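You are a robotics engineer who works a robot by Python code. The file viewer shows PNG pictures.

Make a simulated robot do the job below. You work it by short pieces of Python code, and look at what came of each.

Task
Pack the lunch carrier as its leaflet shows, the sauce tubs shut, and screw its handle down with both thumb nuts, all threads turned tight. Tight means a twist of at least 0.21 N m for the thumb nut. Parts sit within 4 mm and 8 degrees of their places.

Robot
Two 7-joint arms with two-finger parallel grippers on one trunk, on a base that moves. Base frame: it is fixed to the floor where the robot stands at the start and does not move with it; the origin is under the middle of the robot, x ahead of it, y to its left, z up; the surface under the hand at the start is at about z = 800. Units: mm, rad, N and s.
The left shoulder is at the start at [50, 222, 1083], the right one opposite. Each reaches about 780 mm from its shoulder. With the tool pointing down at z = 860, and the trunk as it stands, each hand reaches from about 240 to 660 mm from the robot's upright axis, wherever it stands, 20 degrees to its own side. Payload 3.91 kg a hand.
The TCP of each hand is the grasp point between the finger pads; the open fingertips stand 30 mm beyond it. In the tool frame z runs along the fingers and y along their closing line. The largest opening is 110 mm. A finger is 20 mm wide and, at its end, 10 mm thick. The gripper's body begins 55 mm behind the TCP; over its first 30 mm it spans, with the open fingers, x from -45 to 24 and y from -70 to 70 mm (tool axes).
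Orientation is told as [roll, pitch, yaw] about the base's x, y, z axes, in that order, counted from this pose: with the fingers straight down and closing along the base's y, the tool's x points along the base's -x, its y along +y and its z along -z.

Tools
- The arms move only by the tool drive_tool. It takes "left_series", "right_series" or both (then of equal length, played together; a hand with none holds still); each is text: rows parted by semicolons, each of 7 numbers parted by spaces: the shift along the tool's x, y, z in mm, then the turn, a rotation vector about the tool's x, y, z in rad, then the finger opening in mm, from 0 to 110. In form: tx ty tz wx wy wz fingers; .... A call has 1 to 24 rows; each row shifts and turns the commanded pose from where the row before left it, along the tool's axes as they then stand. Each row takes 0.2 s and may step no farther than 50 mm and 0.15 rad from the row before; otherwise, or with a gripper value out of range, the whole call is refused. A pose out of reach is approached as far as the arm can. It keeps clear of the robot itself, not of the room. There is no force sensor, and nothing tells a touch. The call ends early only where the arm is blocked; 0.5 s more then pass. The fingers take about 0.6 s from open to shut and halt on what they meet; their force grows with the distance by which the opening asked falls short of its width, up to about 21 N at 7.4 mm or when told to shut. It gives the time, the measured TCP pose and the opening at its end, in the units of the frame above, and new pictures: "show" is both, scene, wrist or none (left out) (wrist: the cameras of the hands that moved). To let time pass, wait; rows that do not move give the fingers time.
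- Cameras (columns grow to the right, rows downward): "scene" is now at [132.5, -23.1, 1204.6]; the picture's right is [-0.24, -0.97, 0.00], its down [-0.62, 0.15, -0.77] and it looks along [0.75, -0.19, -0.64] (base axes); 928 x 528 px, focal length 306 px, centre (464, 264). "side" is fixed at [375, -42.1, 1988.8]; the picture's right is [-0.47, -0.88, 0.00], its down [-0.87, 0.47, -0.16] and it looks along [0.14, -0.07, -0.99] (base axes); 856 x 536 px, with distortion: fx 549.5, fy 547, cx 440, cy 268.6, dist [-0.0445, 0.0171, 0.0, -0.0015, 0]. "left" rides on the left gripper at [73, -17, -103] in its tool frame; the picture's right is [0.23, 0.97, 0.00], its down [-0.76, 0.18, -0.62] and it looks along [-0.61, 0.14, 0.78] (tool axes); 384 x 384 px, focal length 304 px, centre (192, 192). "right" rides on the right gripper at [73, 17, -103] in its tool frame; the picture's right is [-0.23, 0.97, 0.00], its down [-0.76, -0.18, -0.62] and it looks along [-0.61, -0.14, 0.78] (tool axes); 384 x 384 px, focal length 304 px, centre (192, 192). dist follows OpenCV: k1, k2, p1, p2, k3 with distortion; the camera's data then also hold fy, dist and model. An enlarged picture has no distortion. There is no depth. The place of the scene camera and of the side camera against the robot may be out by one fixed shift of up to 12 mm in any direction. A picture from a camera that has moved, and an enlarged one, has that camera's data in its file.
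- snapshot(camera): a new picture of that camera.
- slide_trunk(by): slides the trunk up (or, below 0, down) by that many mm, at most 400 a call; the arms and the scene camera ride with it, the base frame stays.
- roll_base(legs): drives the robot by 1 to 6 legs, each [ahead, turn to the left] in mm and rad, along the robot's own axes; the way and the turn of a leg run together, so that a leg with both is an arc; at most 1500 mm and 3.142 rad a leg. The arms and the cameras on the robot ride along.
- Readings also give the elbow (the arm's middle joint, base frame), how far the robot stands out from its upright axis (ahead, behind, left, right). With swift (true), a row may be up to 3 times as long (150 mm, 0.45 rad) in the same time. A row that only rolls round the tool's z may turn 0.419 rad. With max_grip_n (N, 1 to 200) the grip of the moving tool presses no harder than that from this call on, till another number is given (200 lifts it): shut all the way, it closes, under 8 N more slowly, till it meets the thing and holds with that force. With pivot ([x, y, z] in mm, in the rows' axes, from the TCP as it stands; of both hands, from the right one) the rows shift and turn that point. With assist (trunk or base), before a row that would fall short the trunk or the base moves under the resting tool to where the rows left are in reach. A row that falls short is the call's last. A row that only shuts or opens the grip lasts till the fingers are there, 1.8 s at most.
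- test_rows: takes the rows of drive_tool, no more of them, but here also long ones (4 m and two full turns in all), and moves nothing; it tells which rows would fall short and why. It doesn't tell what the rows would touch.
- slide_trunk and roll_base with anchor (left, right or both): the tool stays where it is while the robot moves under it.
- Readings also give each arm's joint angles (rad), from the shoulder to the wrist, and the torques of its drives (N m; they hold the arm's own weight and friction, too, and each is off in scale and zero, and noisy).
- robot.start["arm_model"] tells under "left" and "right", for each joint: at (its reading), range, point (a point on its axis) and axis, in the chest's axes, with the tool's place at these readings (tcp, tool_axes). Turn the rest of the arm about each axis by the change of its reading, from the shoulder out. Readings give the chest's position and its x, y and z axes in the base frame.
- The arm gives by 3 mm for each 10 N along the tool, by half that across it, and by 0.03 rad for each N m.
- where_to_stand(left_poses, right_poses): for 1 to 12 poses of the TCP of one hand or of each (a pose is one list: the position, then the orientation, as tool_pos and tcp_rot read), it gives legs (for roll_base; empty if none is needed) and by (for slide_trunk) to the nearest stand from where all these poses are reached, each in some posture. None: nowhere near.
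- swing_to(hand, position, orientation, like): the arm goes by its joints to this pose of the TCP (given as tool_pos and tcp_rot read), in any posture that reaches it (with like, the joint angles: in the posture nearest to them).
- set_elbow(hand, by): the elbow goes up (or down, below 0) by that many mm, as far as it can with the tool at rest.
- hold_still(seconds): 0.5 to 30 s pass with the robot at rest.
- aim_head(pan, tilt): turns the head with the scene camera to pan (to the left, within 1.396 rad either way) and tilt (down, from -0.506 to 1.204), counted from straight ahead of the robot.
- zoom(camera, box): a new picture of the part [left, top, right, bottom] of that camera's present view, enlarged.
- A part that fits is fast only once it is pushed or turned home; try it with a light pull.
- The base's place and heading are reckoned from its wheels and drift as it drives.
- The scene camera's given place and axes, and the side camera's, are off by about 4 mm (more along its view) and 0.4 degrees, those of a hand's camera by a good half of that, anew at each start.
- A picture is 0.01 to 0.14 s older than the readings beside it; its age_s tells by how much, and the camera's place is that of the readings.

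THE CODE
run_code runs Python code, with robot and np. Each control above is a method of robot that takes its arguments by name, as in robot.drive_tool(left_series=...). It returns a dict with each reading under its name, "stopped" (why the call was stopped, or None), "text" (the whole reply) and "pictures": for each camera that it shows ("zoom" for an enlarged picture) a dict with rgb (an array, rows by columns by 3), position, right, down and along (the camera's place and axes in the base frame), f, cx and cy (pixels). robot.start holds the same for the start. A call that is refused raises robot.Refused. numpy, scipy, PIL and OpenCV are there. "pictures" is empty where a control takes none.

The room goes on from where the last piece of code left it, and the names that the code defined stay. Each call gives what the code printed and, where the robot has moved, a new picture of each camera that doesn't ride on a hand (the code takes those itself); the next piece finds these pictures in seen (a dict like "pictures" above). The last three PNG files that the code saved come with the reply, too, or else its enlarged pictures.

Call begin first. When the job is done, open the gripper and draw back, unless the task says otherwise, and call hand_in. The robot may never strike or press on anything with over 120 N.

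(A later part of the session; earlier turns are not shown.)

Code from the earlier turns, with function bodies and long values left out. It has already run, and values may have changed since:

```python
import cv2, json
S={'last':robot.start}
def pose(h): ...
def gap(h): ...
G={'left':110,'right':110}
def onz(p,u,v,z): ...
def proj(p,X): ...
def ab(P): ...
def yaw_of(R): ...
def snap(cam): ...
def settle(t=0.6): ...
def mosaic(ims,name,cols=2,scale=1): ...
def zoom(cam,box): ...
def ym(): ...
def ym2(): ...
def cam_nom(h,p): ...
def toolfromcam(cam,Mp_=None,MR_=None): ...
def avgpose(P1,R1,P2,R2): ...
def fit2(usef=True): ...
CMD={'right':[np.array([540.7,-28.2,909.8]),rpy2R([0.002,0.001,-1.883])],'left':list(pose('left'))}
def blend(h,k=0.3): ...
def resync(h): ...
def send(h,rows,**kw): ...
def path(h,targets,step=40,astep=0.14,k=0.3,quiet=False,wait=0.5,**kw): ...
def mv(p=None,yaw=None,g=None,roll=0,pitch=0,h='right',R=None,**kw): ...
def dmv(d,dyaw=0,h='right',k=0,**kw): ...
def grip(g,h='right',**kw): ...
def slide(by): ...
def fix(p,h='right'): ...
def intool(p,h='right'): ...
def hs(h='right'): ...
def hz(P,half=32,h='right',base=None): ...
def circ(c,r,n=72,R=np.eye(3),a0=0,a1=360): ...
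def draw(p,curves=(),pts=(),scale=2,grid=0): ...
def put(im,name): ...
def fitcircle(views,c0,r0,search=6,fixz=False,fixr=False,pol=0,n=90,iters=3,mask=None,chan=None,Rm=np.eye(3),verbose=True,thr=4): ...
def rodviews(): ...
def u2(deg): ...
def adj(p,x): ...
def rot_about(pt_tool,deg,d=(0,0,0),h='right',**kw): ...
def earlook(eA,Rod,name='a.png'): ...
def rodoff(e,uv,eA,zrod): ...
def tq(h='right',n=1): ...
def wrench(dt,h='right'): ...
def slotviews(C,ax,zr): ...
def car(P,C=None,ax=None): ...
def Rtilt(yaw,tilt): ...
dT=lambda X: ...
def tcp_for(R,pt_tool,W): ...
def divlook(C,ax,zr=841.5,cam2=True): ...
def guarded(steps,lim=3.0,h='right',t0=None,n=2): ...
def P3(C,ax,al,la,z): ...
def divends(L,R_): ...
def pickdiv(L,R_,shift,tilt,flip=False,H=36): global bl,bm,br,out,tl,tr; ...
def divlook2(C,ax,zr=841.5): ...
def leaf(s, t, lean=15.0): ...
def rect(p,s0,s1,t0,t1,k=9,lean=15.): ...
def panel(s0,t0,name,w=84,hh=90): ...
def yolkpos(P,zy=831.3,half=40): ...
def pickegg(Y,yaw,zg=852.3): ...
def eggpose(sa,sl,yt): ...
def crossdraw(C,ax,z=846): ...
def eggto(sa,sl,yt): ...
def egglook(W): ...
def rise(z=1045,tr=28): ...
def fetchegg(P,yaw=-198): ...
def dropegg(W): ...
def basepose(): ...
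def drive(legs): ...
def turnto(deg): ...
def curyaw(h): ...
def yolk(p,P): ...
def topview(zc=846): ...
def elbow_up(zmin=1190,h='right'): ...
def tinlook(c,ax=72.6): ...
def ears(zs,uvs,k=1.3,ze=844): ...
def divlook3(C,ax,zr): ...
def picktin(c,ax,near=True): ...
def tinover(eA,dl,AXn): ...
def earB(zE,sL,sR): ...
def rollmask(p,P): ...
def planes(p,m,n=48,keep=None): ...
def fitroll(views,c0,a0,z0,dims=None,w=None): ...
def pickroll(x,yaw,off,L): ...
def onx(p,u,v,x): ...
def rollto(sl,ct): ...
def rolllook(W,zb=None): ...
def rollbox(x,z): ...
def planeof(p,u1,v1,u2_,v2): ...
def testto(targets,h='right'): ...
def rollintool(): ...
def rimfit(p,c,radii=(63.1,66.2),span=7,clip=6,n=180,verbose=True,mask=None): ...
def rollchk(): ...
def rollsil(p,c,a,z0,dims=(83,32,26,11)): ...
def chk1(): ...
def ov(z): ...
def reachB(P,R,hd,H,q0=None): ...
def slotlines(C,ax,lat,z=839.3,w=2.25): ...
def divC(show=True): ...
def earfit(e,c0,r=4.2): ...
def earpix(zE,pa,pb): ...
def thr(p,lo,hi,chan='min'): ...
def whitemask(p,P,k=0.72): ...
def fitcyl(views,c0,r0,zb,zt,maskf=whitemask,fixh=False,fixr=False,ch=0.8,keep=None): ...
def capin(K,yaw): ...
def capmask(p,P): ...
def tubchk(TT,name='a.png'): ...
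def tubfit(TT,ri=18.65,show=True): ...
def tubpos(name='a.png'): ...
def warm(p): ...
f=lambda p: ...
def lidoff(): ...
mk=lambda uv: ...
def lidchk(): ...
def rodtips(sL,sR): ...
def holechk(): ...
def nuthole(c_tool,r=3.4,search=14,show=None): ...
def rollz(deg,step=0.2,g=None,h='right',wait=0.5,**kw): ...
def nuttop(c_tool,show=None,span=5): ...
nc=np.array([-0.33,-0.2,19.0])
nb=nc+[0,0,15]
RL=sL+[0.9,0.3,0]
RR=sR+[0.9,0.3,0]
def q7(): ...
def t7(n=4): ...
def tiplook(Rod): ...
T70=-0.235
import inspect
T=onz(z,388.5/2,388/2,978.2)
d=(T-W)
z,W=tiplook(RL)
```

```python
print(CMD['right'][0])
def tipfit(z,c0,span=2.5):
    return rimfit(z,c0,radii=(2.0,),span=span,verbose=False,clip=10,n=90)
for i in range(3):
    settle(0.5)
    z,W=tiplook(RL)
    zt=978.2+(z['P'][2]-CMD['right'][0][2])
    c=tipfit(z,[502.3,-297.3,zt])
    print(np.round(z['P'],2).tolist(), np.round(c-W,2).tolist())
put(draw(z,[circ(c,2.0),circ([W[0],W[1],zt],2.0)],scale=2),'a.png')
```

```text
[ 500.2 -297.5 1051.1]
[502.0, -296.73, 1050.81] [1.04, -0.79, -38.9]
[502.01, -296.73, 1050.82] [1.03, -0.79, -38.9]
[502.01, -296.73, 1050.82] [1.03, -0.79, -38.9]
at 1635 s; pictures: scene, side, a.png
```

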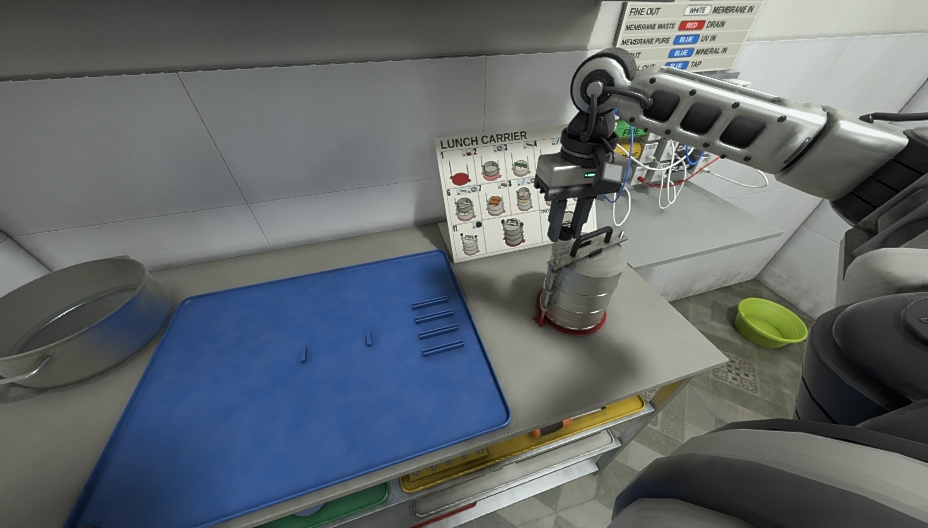

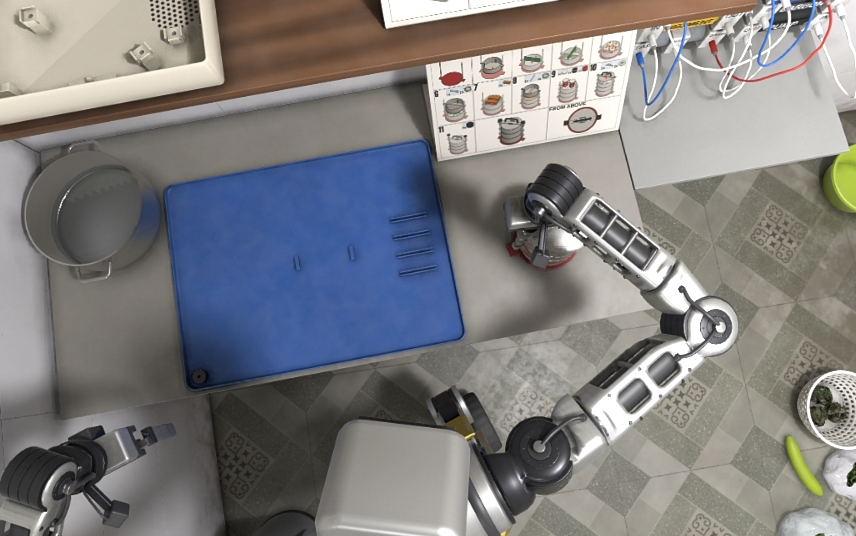

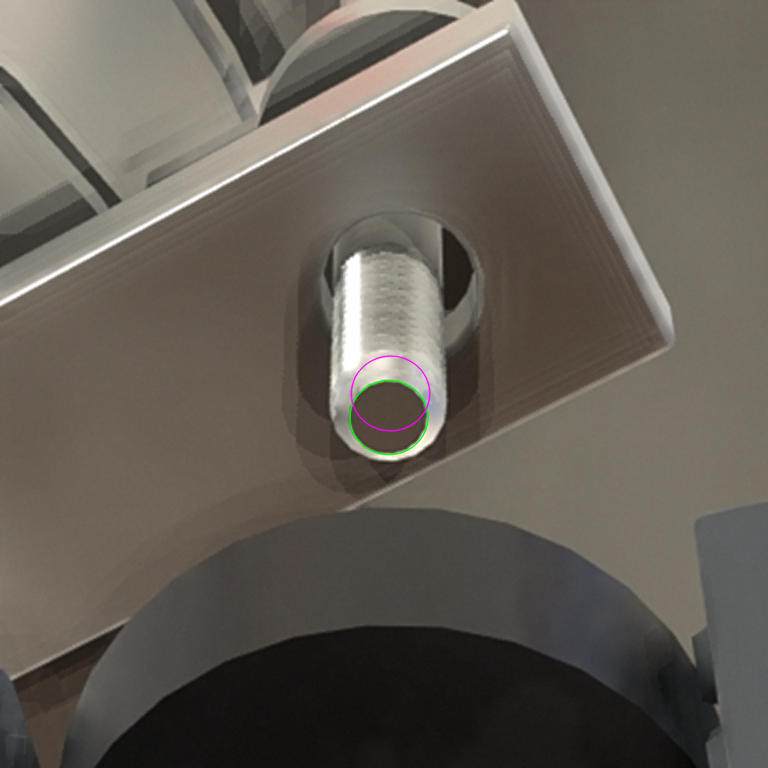

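```python
slide(-30)
print(pose('right')[0])
tot,hit,t0=guarded([3,2,1,1,1,1,1,1,1,1],lim=3.0)
print(tot,hit)
c,z,v=nuttop(nc); print(c, gap('right'))
put(mosaic([draw(z,[circ(c,3.32),circ(c,14)],scale=2), cv2.resize(v['rgb'],(768,768))]) if False else np.hstack([draw(z,[circ(c,3.32),circ(c,14)],scale=2), cv2.resize(v['rgb'].astype(np.uint8),(768,768))]),'a.png')
```

```text
[ 500.9 -295.6 1018.9]
  down 3.0 z 1017.0 F [-0.1  0.6  0.2]
  down 5.0 z 1015.5 F [-0.4  0.3 -0.2]
  down 6.0 z 1013.5 F [ 0.3  0.8 -0.3]
  down 7.0 z 1012.7 F [ 0.2  0.4 -0.3]
  down 8.0 z 1012.4 F [-0.2  0.2  0.1]
  down 9.0 z 1011.5 F [ 0.7 -0.2  0.4]
  down 10.0 z 1010.3 F [ 0.8 -0.9  2.6]
  down 11.0 z 1008.5 F [ 1.6 -0.7 -0.6]
  down 12.0 z 1008.7 F [ 0.7 -1.1  0.2]
  down 13.0 z 1007.6 F [ 0.6 -0.1 -0.4]
13 False
[-0.3 -0.2 19. ] 26.9
at 1654 s; pictures: scene, side, a.png
```

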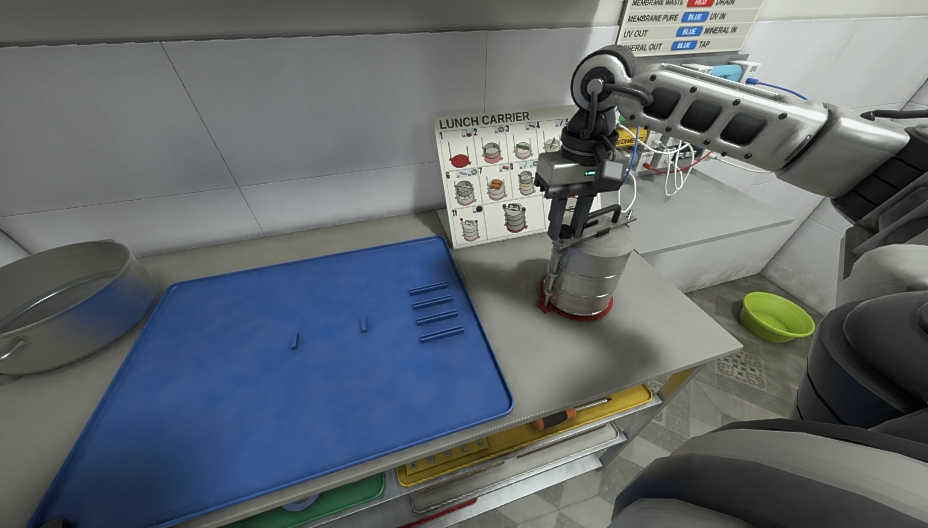

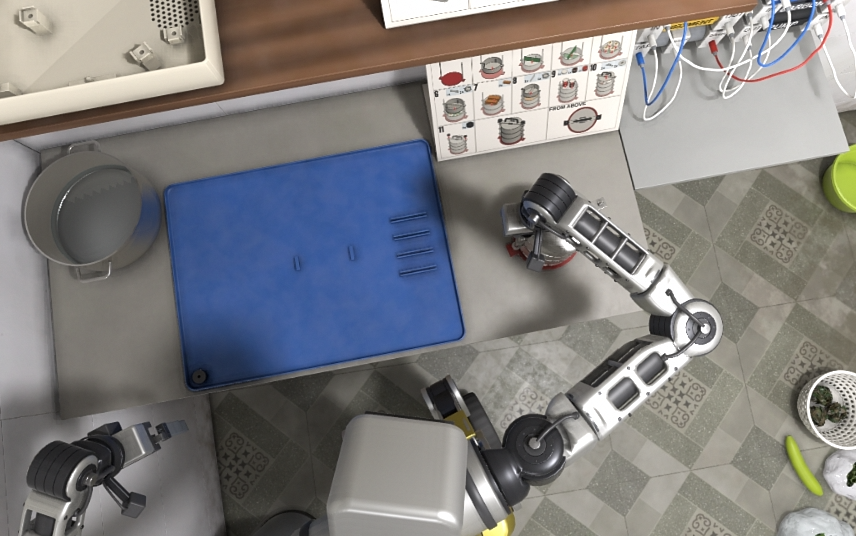

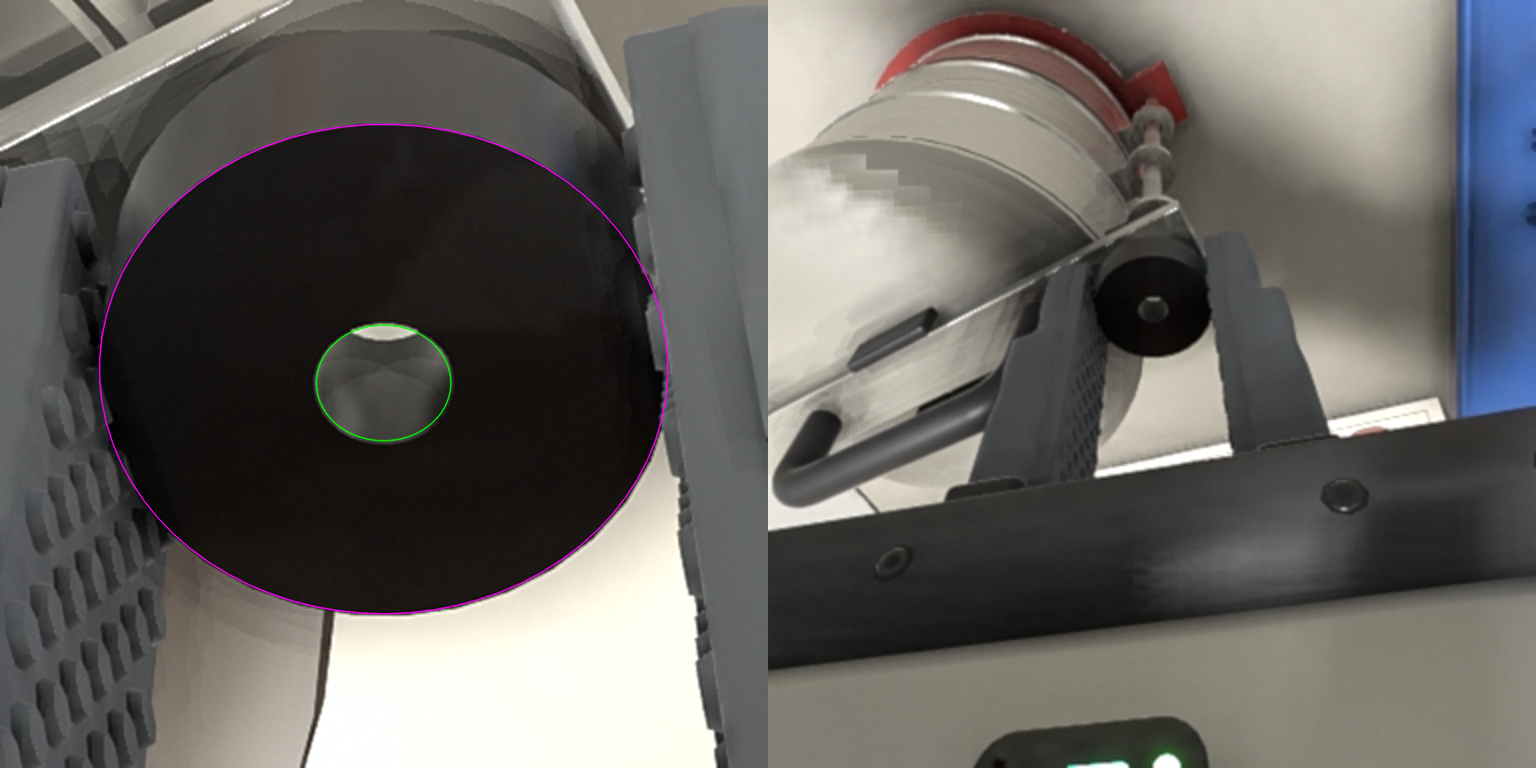

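```python
tot,hit,t0=guarded([1,1,1,1,1,1],lim=3.0,t0=t0)
print(tot,hit, CMD['right'][0])
c,z,v=nuttop(nc); print(c, gap('right'))
put(np.hstack([draw(z,[circ(c,3.32),circ(c,14)],scale=2), cv2.resize(v['rgb'].astype(np.uint8),(768,768))]),'a.png')
```

```text
down 1.0 z 1006.4 F [-0.2 -0.5 -0.2]
  down 2.0 z 1006.2 F [ 0.5  0.3 -0.3]
  down 3.0 z 1005.1 F [ 0.7  0.2 -0.3]
  down 4.0 z 1003.0 F [ 0.4  0.5 -0.3]
  down 5.0 z 1001.7 F [ 0.6 -0.8  0.2]
  down 6.0 z 1000.0 F [ 1.7 -1.   0.7]
6 False [ 500.2 -297.5 1002.1]
[-0.4 -0.3 19. ] 26.9
at 1664 s; pictures: scene, side, a.png
```

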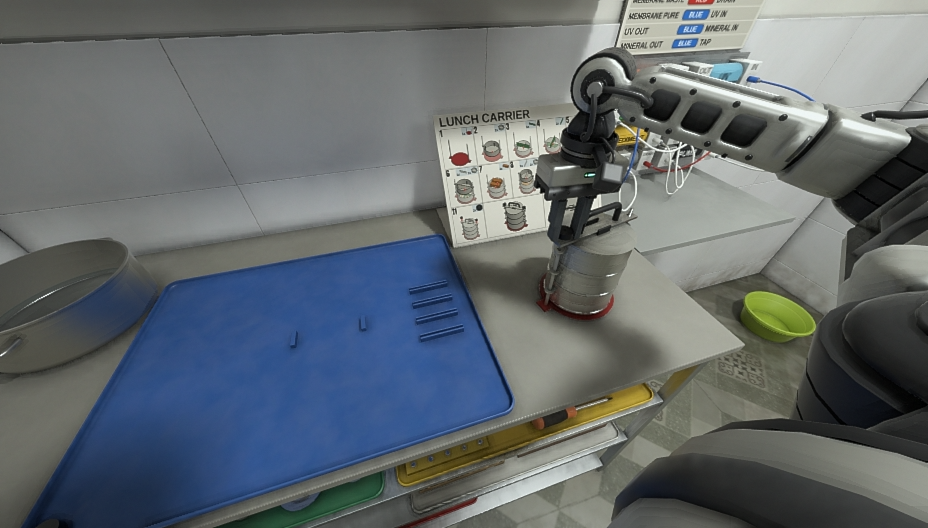

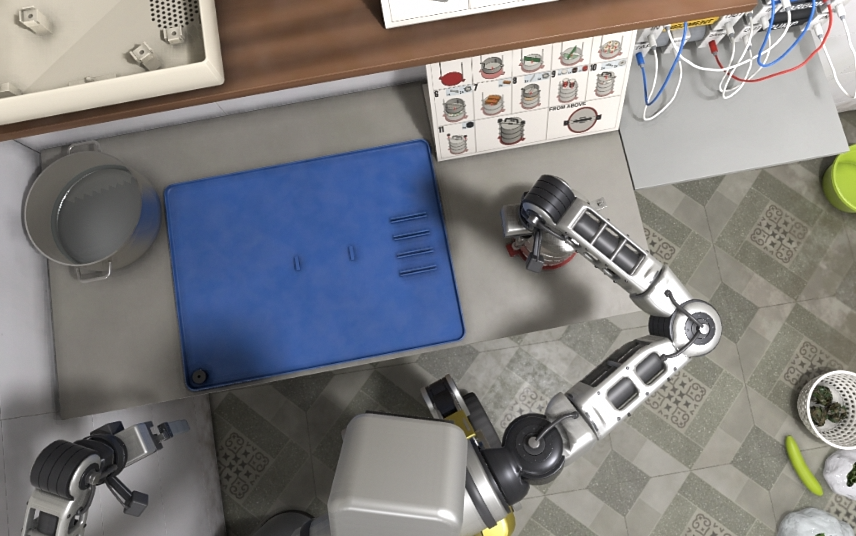

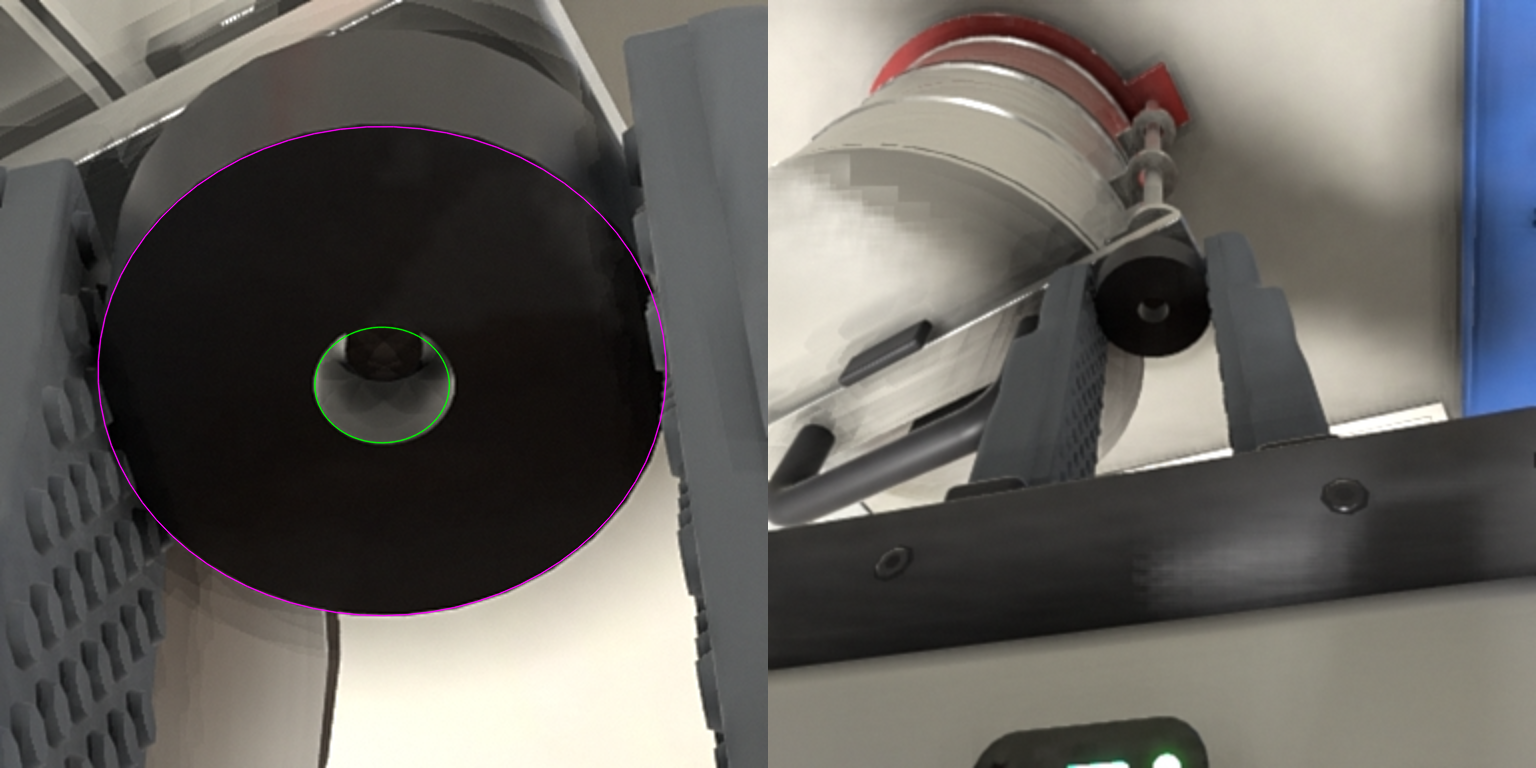

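```python
tot,hit,t0=guarded([0.7,0.7,0.7,0.7,0.7],lim=3.0,t0=t0)
print(tot,hit, CMD['right'][0])
def nview(show='a.png'):
    c,z,v=nuttop(nc); print('nut in tool',np.round(c,2).tolist(),'gap',gap('right'),'q7',q7())
    put(np.hstack([draw(z,[circ(c,14)],scale=2), cv2.resize(v['rgb'].astype(np.uint8),(768,768))]),show); return c,z,v
nview();
```

```text
down 0.7 z 999.9 F [ 2.  -1.7  0.2]
  down 1.4 z 999.7 F [-0.4 -0.3  0.3]
  down 2.1 z 999.6 F [-1.5 -2.3  2.7]
  down 2.8 z 999.6 F [-2.1 -1.8  2.6]
  down 3.5 z 999.6 F [-0.7 -1.1  4.7]
3.5 True [ 500.2 -297.5  998.6]
nut in tool [-0.43, -0.3, 19.0] gap 26.9 q7 -2.337
at 1672 s; pictures: scene, side, a.png
```

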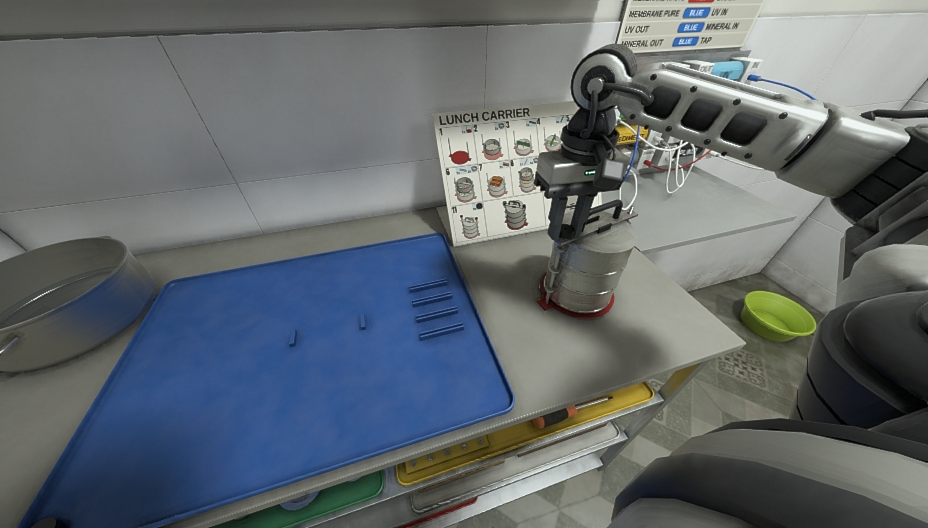

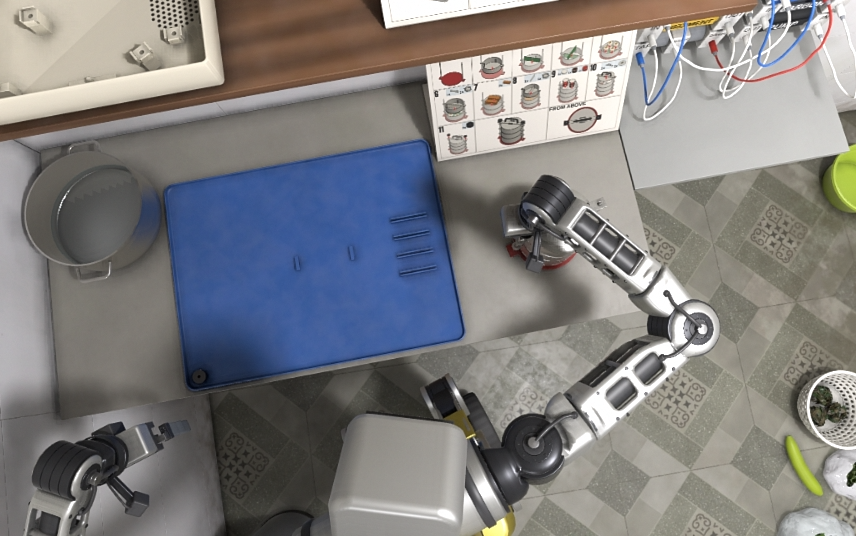

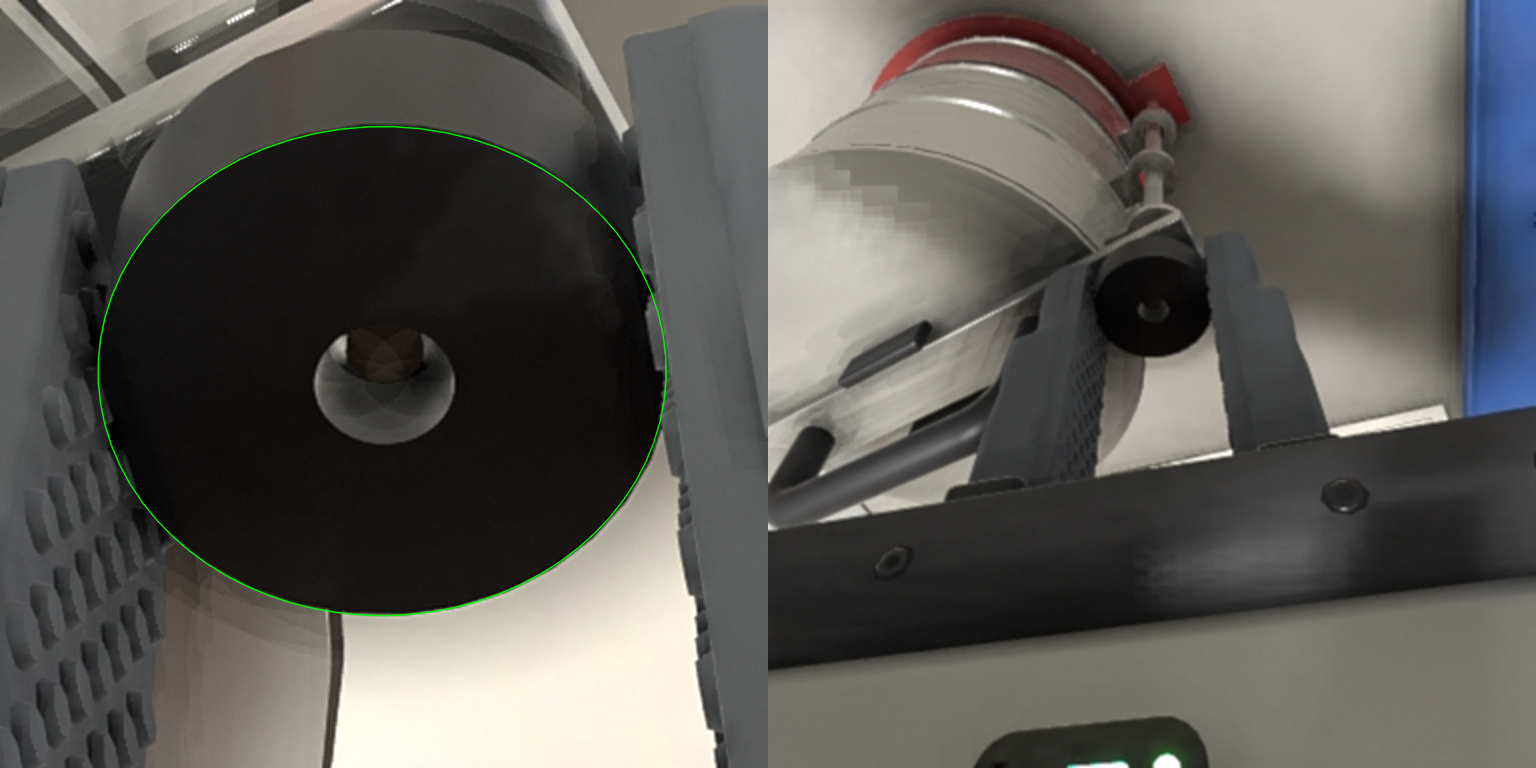

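```python
def sidez(P,half=25,cam='scene'):
    p=snap(cam); u,v=proj(p,np.array(P,float))[0]
    d=np.linalg.norm(np.array(P)-p['position']); hw=max(p['f']*half/d,8)
    return zoom(cam,[u-hw,v-hw,u+hw,v+hw])
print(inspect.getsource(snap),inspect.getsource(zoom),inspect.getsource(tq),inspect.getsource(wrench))
def rd(n=3):
    T=np.mean([np.array(settle(0.5)['right_joint torques']) for i in range(n)],0); return T
def turn(degs,lim=0.1,step=0.1):
    for d in degs:
        rollz(d,step=step)
        T=rd(3); tw=T[6]-T70
        print('turn %.0f q7 %.3f twist %.3f'%(d,q7(),tw),'pos',np.round(pose('right')[0],1),'gap',gap('right'))
        if S['bad'] or abs(tw)>lim: return True
    return False
print('twist',rd(4)[6]-T70)
turn([20,20,40,40])
nview();
```

```text
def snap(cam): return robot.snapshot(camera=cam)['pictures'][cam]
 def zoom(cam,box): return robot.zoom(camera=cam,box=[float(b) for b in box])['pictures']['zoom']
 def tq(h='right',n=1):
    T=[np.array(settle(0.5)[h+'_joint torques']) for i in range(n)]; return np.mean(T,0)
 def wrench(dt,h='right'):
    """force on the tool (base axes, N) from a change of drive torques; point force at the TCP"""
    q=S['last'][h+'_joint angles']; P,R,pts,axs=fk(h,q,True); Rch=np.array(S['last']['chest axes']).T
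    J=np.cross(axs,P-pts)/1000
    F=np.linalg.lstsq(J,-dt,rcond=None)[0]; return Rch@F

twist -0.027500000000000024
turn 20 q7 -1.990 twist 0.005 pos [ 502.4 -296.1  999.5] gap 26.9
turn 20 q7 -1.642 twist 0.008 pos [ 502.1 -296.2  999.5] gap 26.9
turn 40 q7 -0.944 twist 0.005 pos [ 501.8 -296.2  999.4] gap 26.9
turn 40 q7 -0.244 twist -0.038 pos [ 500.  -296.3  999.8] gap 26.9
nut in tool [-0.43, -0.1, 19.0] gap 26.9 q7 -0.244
at 1688 s; pictures: scene, side, a.png
```

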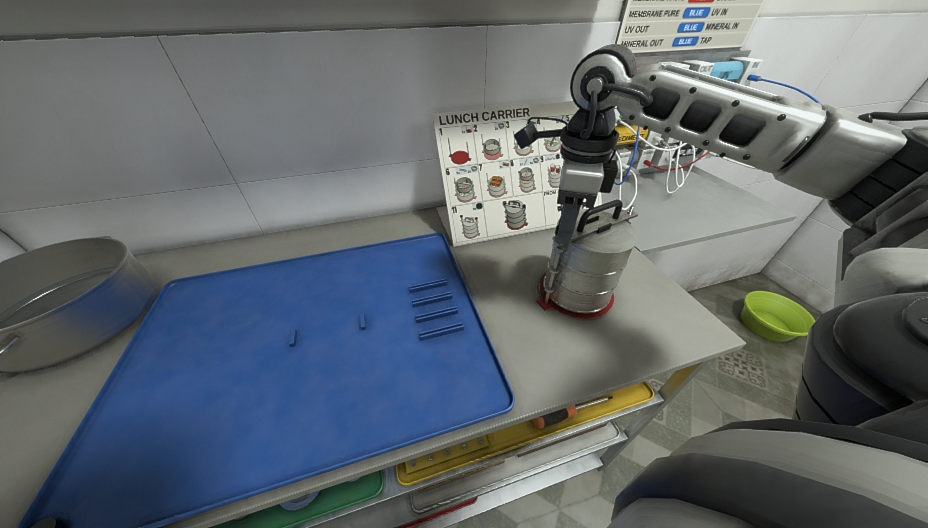

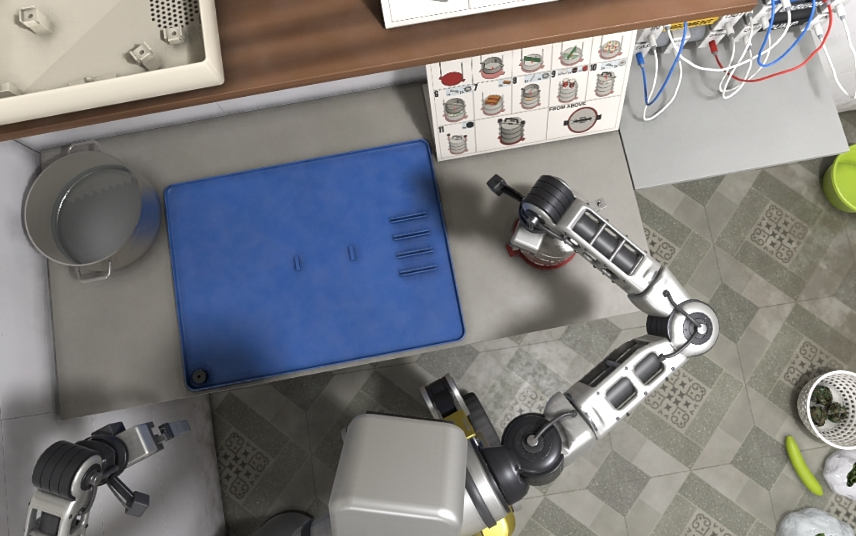

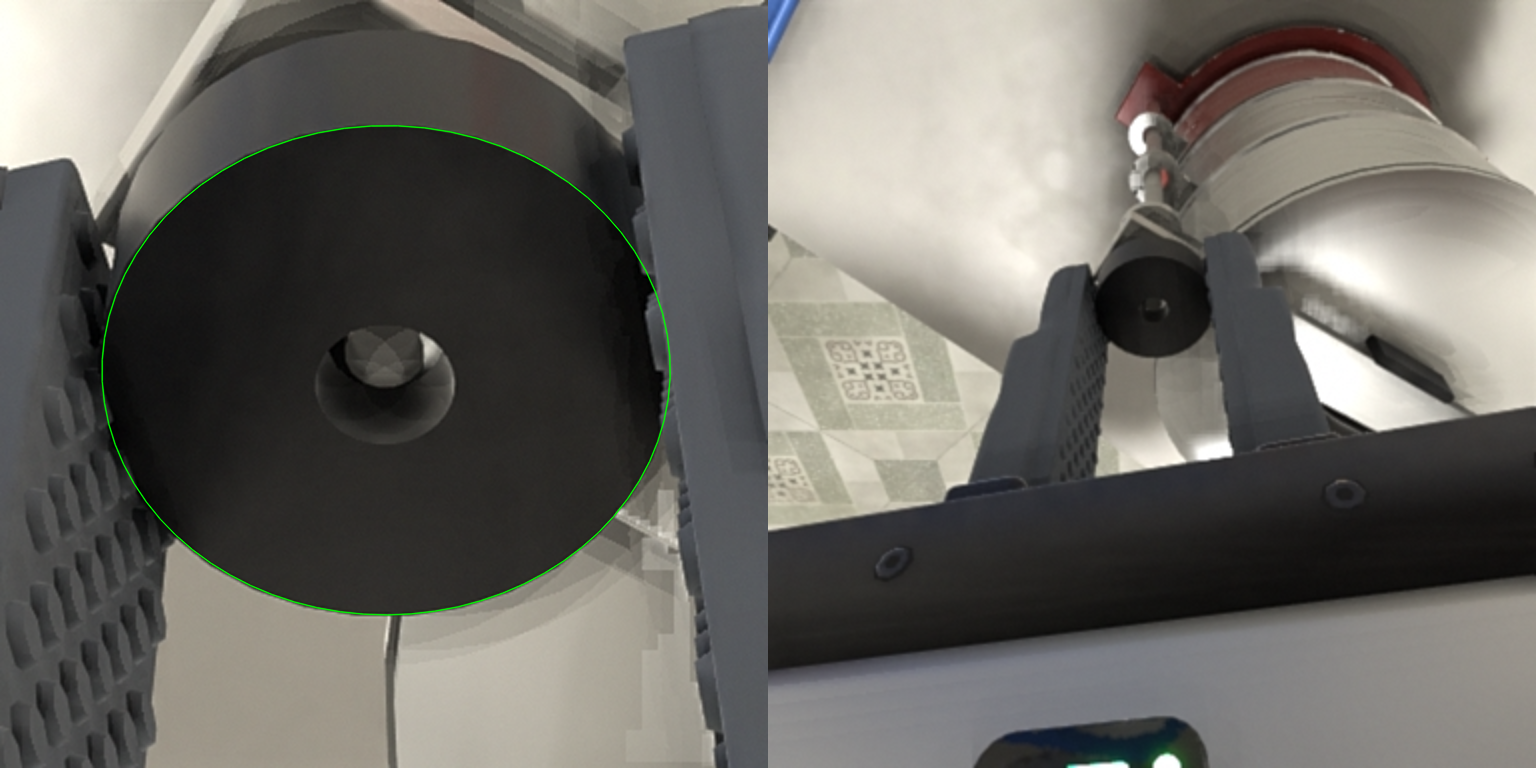

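```python
turn([40,40,45,45])
c,z,v=nview()
put(cv2.resize(sidez([501,-297,970],30)['rgb'].astype(np.uint8),None,fx=1,fy=1),'b.png')
```

```text
turn 40 q7 0.452 twist -0.005 pos [ 502.3 -296.9  999.4] gap 26.9
turn 40 q7 1.152 twist 0.035 pos [ 502.4 -296.6  999.2] gap 26.9
turn 45 q7 1.939 twist -0.038 pos [ 500.6 -295.2  999.6] gap 26.9
turn 45 q7 2.723 twist 0.038 pos [ 500.8 -295.3  999.4] gap 26.9
nut in tool [-0.53, -0.3, 19.0] gap 26.9 q7 2.723
at 1704 s; pictures: scene, side, a.png, b.png
```

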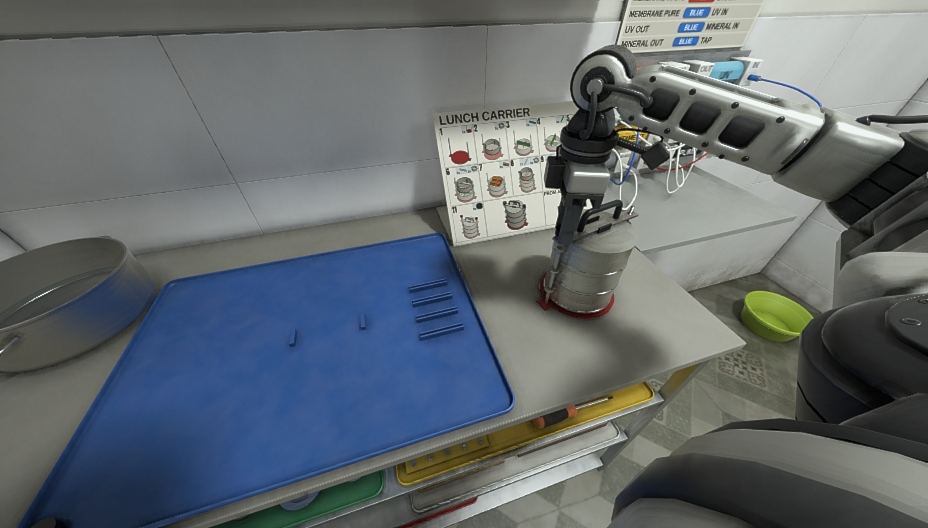

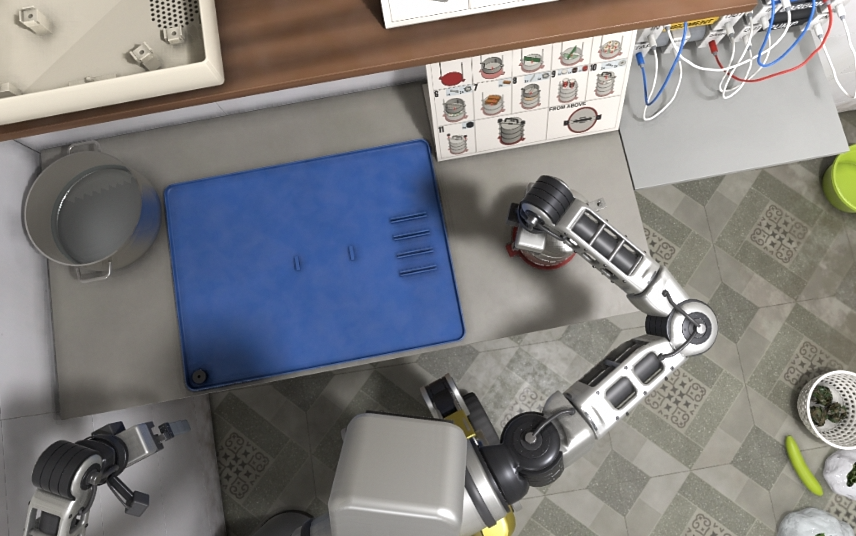

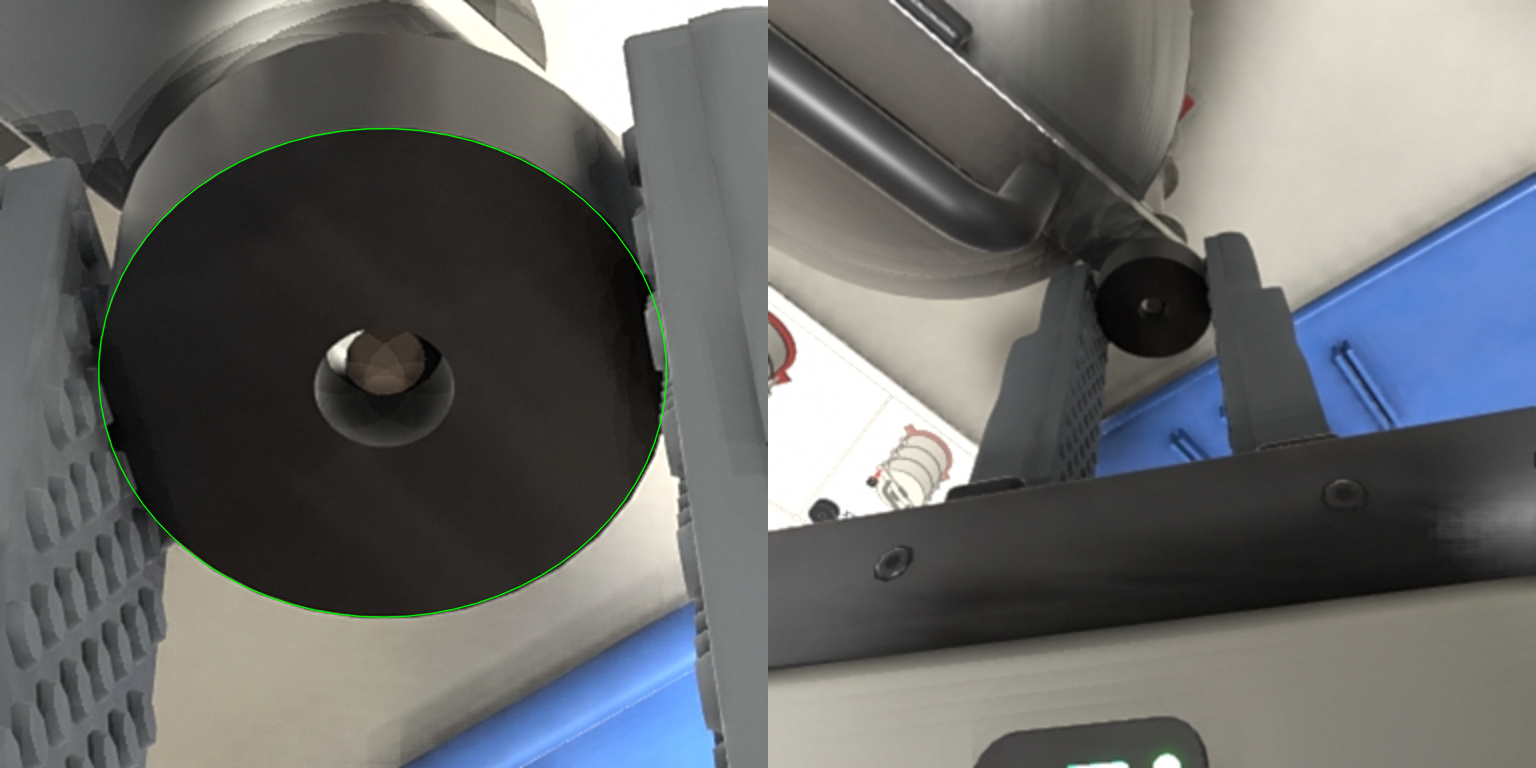

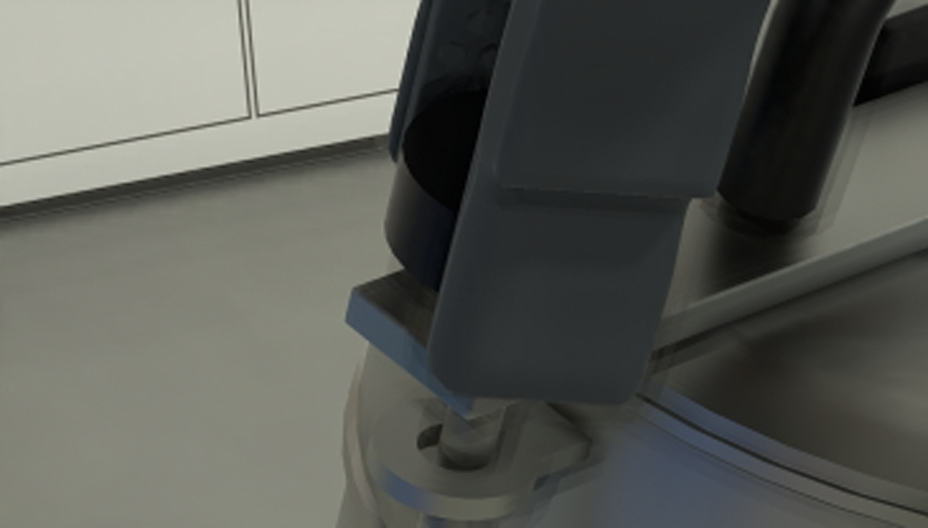

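```python
slide(0.8)
grip(34)
slide(15)
c,z,v=nuttop(nc+[0,0,14.5]); print(c)
r=rollz(-315,step=0.25)
print(q7(), yaw_of(pose('right')[1]), pose('right')[0], CMD['right'][0])
c,z,v=nuttop(nc+[0,0,14.5]); print(c)
put(np.hstack([draw(z,[circ(c,14)],scale=2), cv2.resize(v['rgb'].astype(np.uint8),(768,768))]),'a.png')
put(sidez([501,-297,972],25)['rgb'].astype(np.uint8),'b.png')
```

```text
gap 34.3
[-1.2 -1.  33.5]
-2.775 4.068000345428844 [ 501.4 -295.7 1013.6] [ 500.2 -297.5 1014.4]
[-1.5 -0.4 33.5]
at 1713 s; pictures: scene, side, a.png, b.png
```

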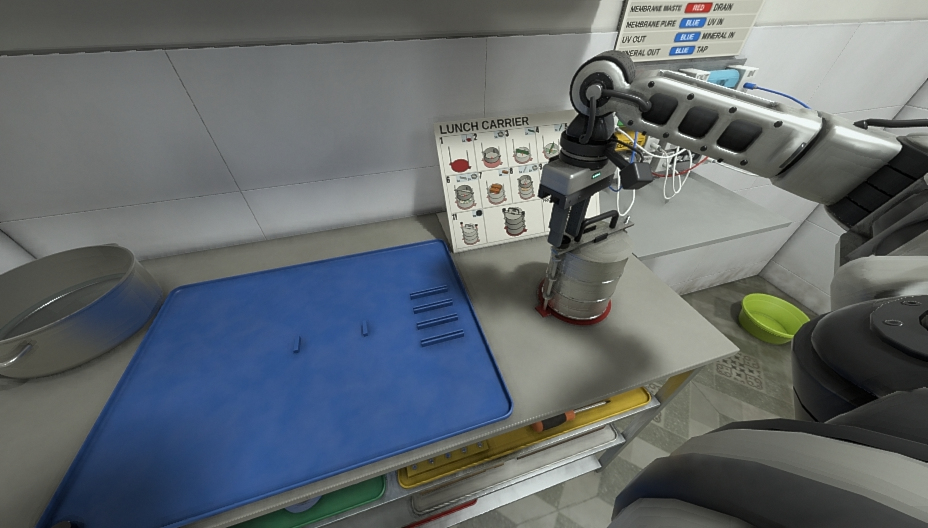

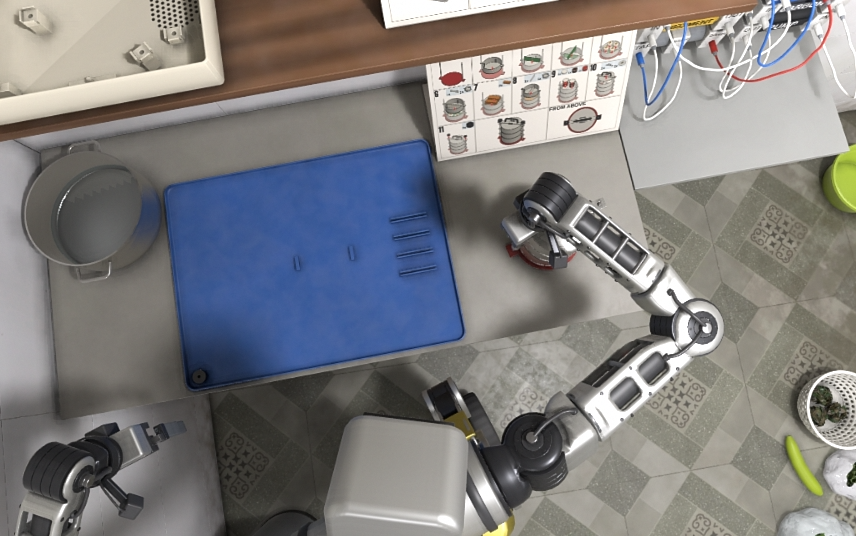

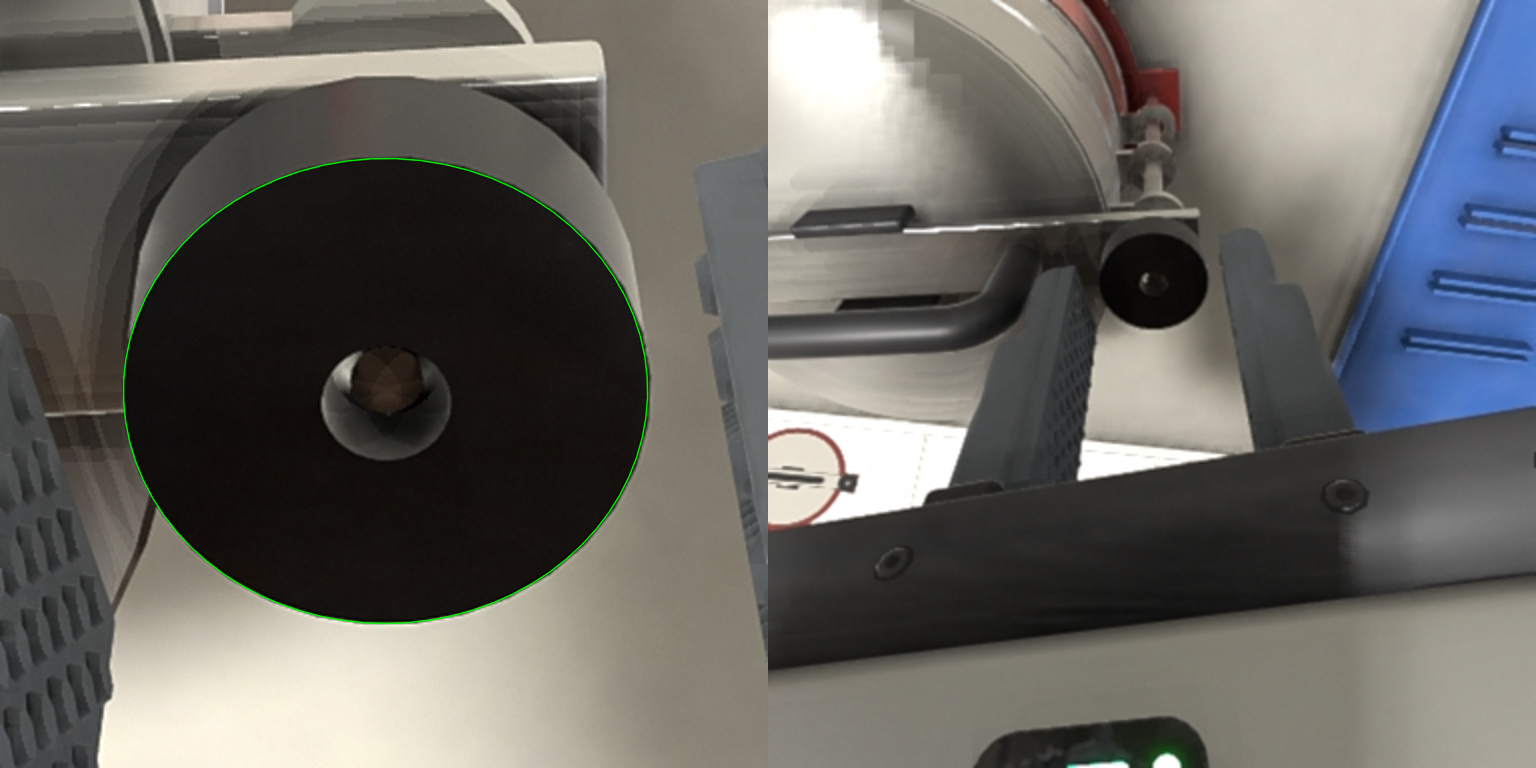

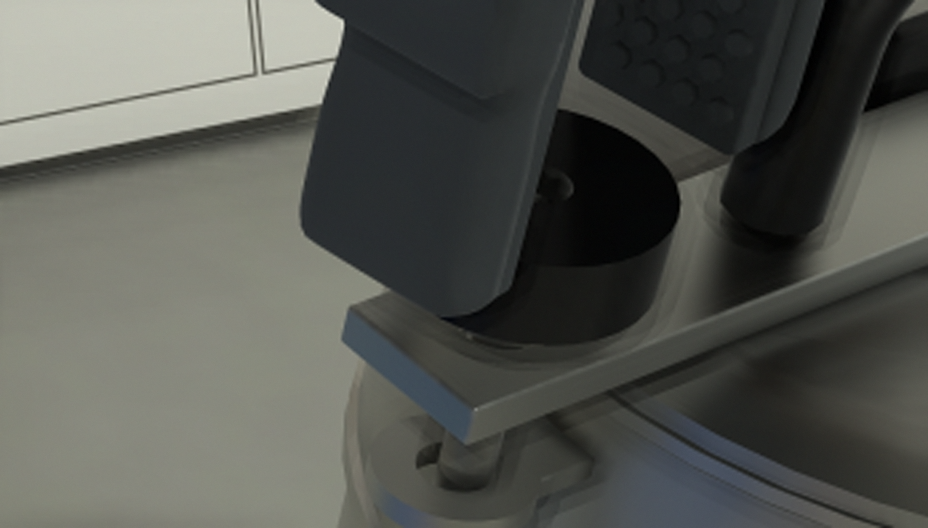

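```python
AXT=np.array([-0.4,-0.3])
def centre(depth,tol=0.45,n=4,gain=0.75):
    for i in range(n):
        c,z,v=nuttop(np.array([AXT[0],AXT[1],depth]),span=4)
        e=np.array([c[0]-AXT[0],c[1]-AXT[1],0]); print('  off',np.round(e[:2],2).tolist())
        if np.linalg.norm(e)<tol or i==n-1: break
        d=CMD['right'][1]@e*gain; d[2]=0
        if np.linalg.norm(d)<0.45: d*=0.45/np.linalg.norm(d)
        dmv(d,quiet=True); settle(0.5)
    return c,z,v
c,z,v=centre(34)
print(pose('right')[0],CMD['right'][0])
grip(31)
tot,hit,t0=guarded([6,4,4],lim=2.5)
c,z,v=nuttop(np.array([-0.4,-0.3,20.0])); print(c)
put(np.hstack([draw(z,[circ(c,14)],scale=2), cv2.resize(v['rgb'].astype(np.uint8),(768,768))]),'a.png')
put(sidez([501,-297,972],25)['rgb'].astype(np.uint8),'b.png')
```

```text
off [-1.4, -0.1]
  off [-0.6, 0.4]
  off [-0.4, 0.1]
[ 502.  -295.  1013.4] [ 501.7 -297.2 1014.4]
gap 30.9
  down 6.0 z 1007.1 F [-0.1  0.1  0.1]
  down 10.0 z 1003.1 F [ 0.3  0.  -0.5]
  down 14.0 z 998.3 F [-0.1  0.6 -0.4]
[-1.2 -0.2 20. ]
at 1723 s; pictures: scene, side, a.png, b.png
```

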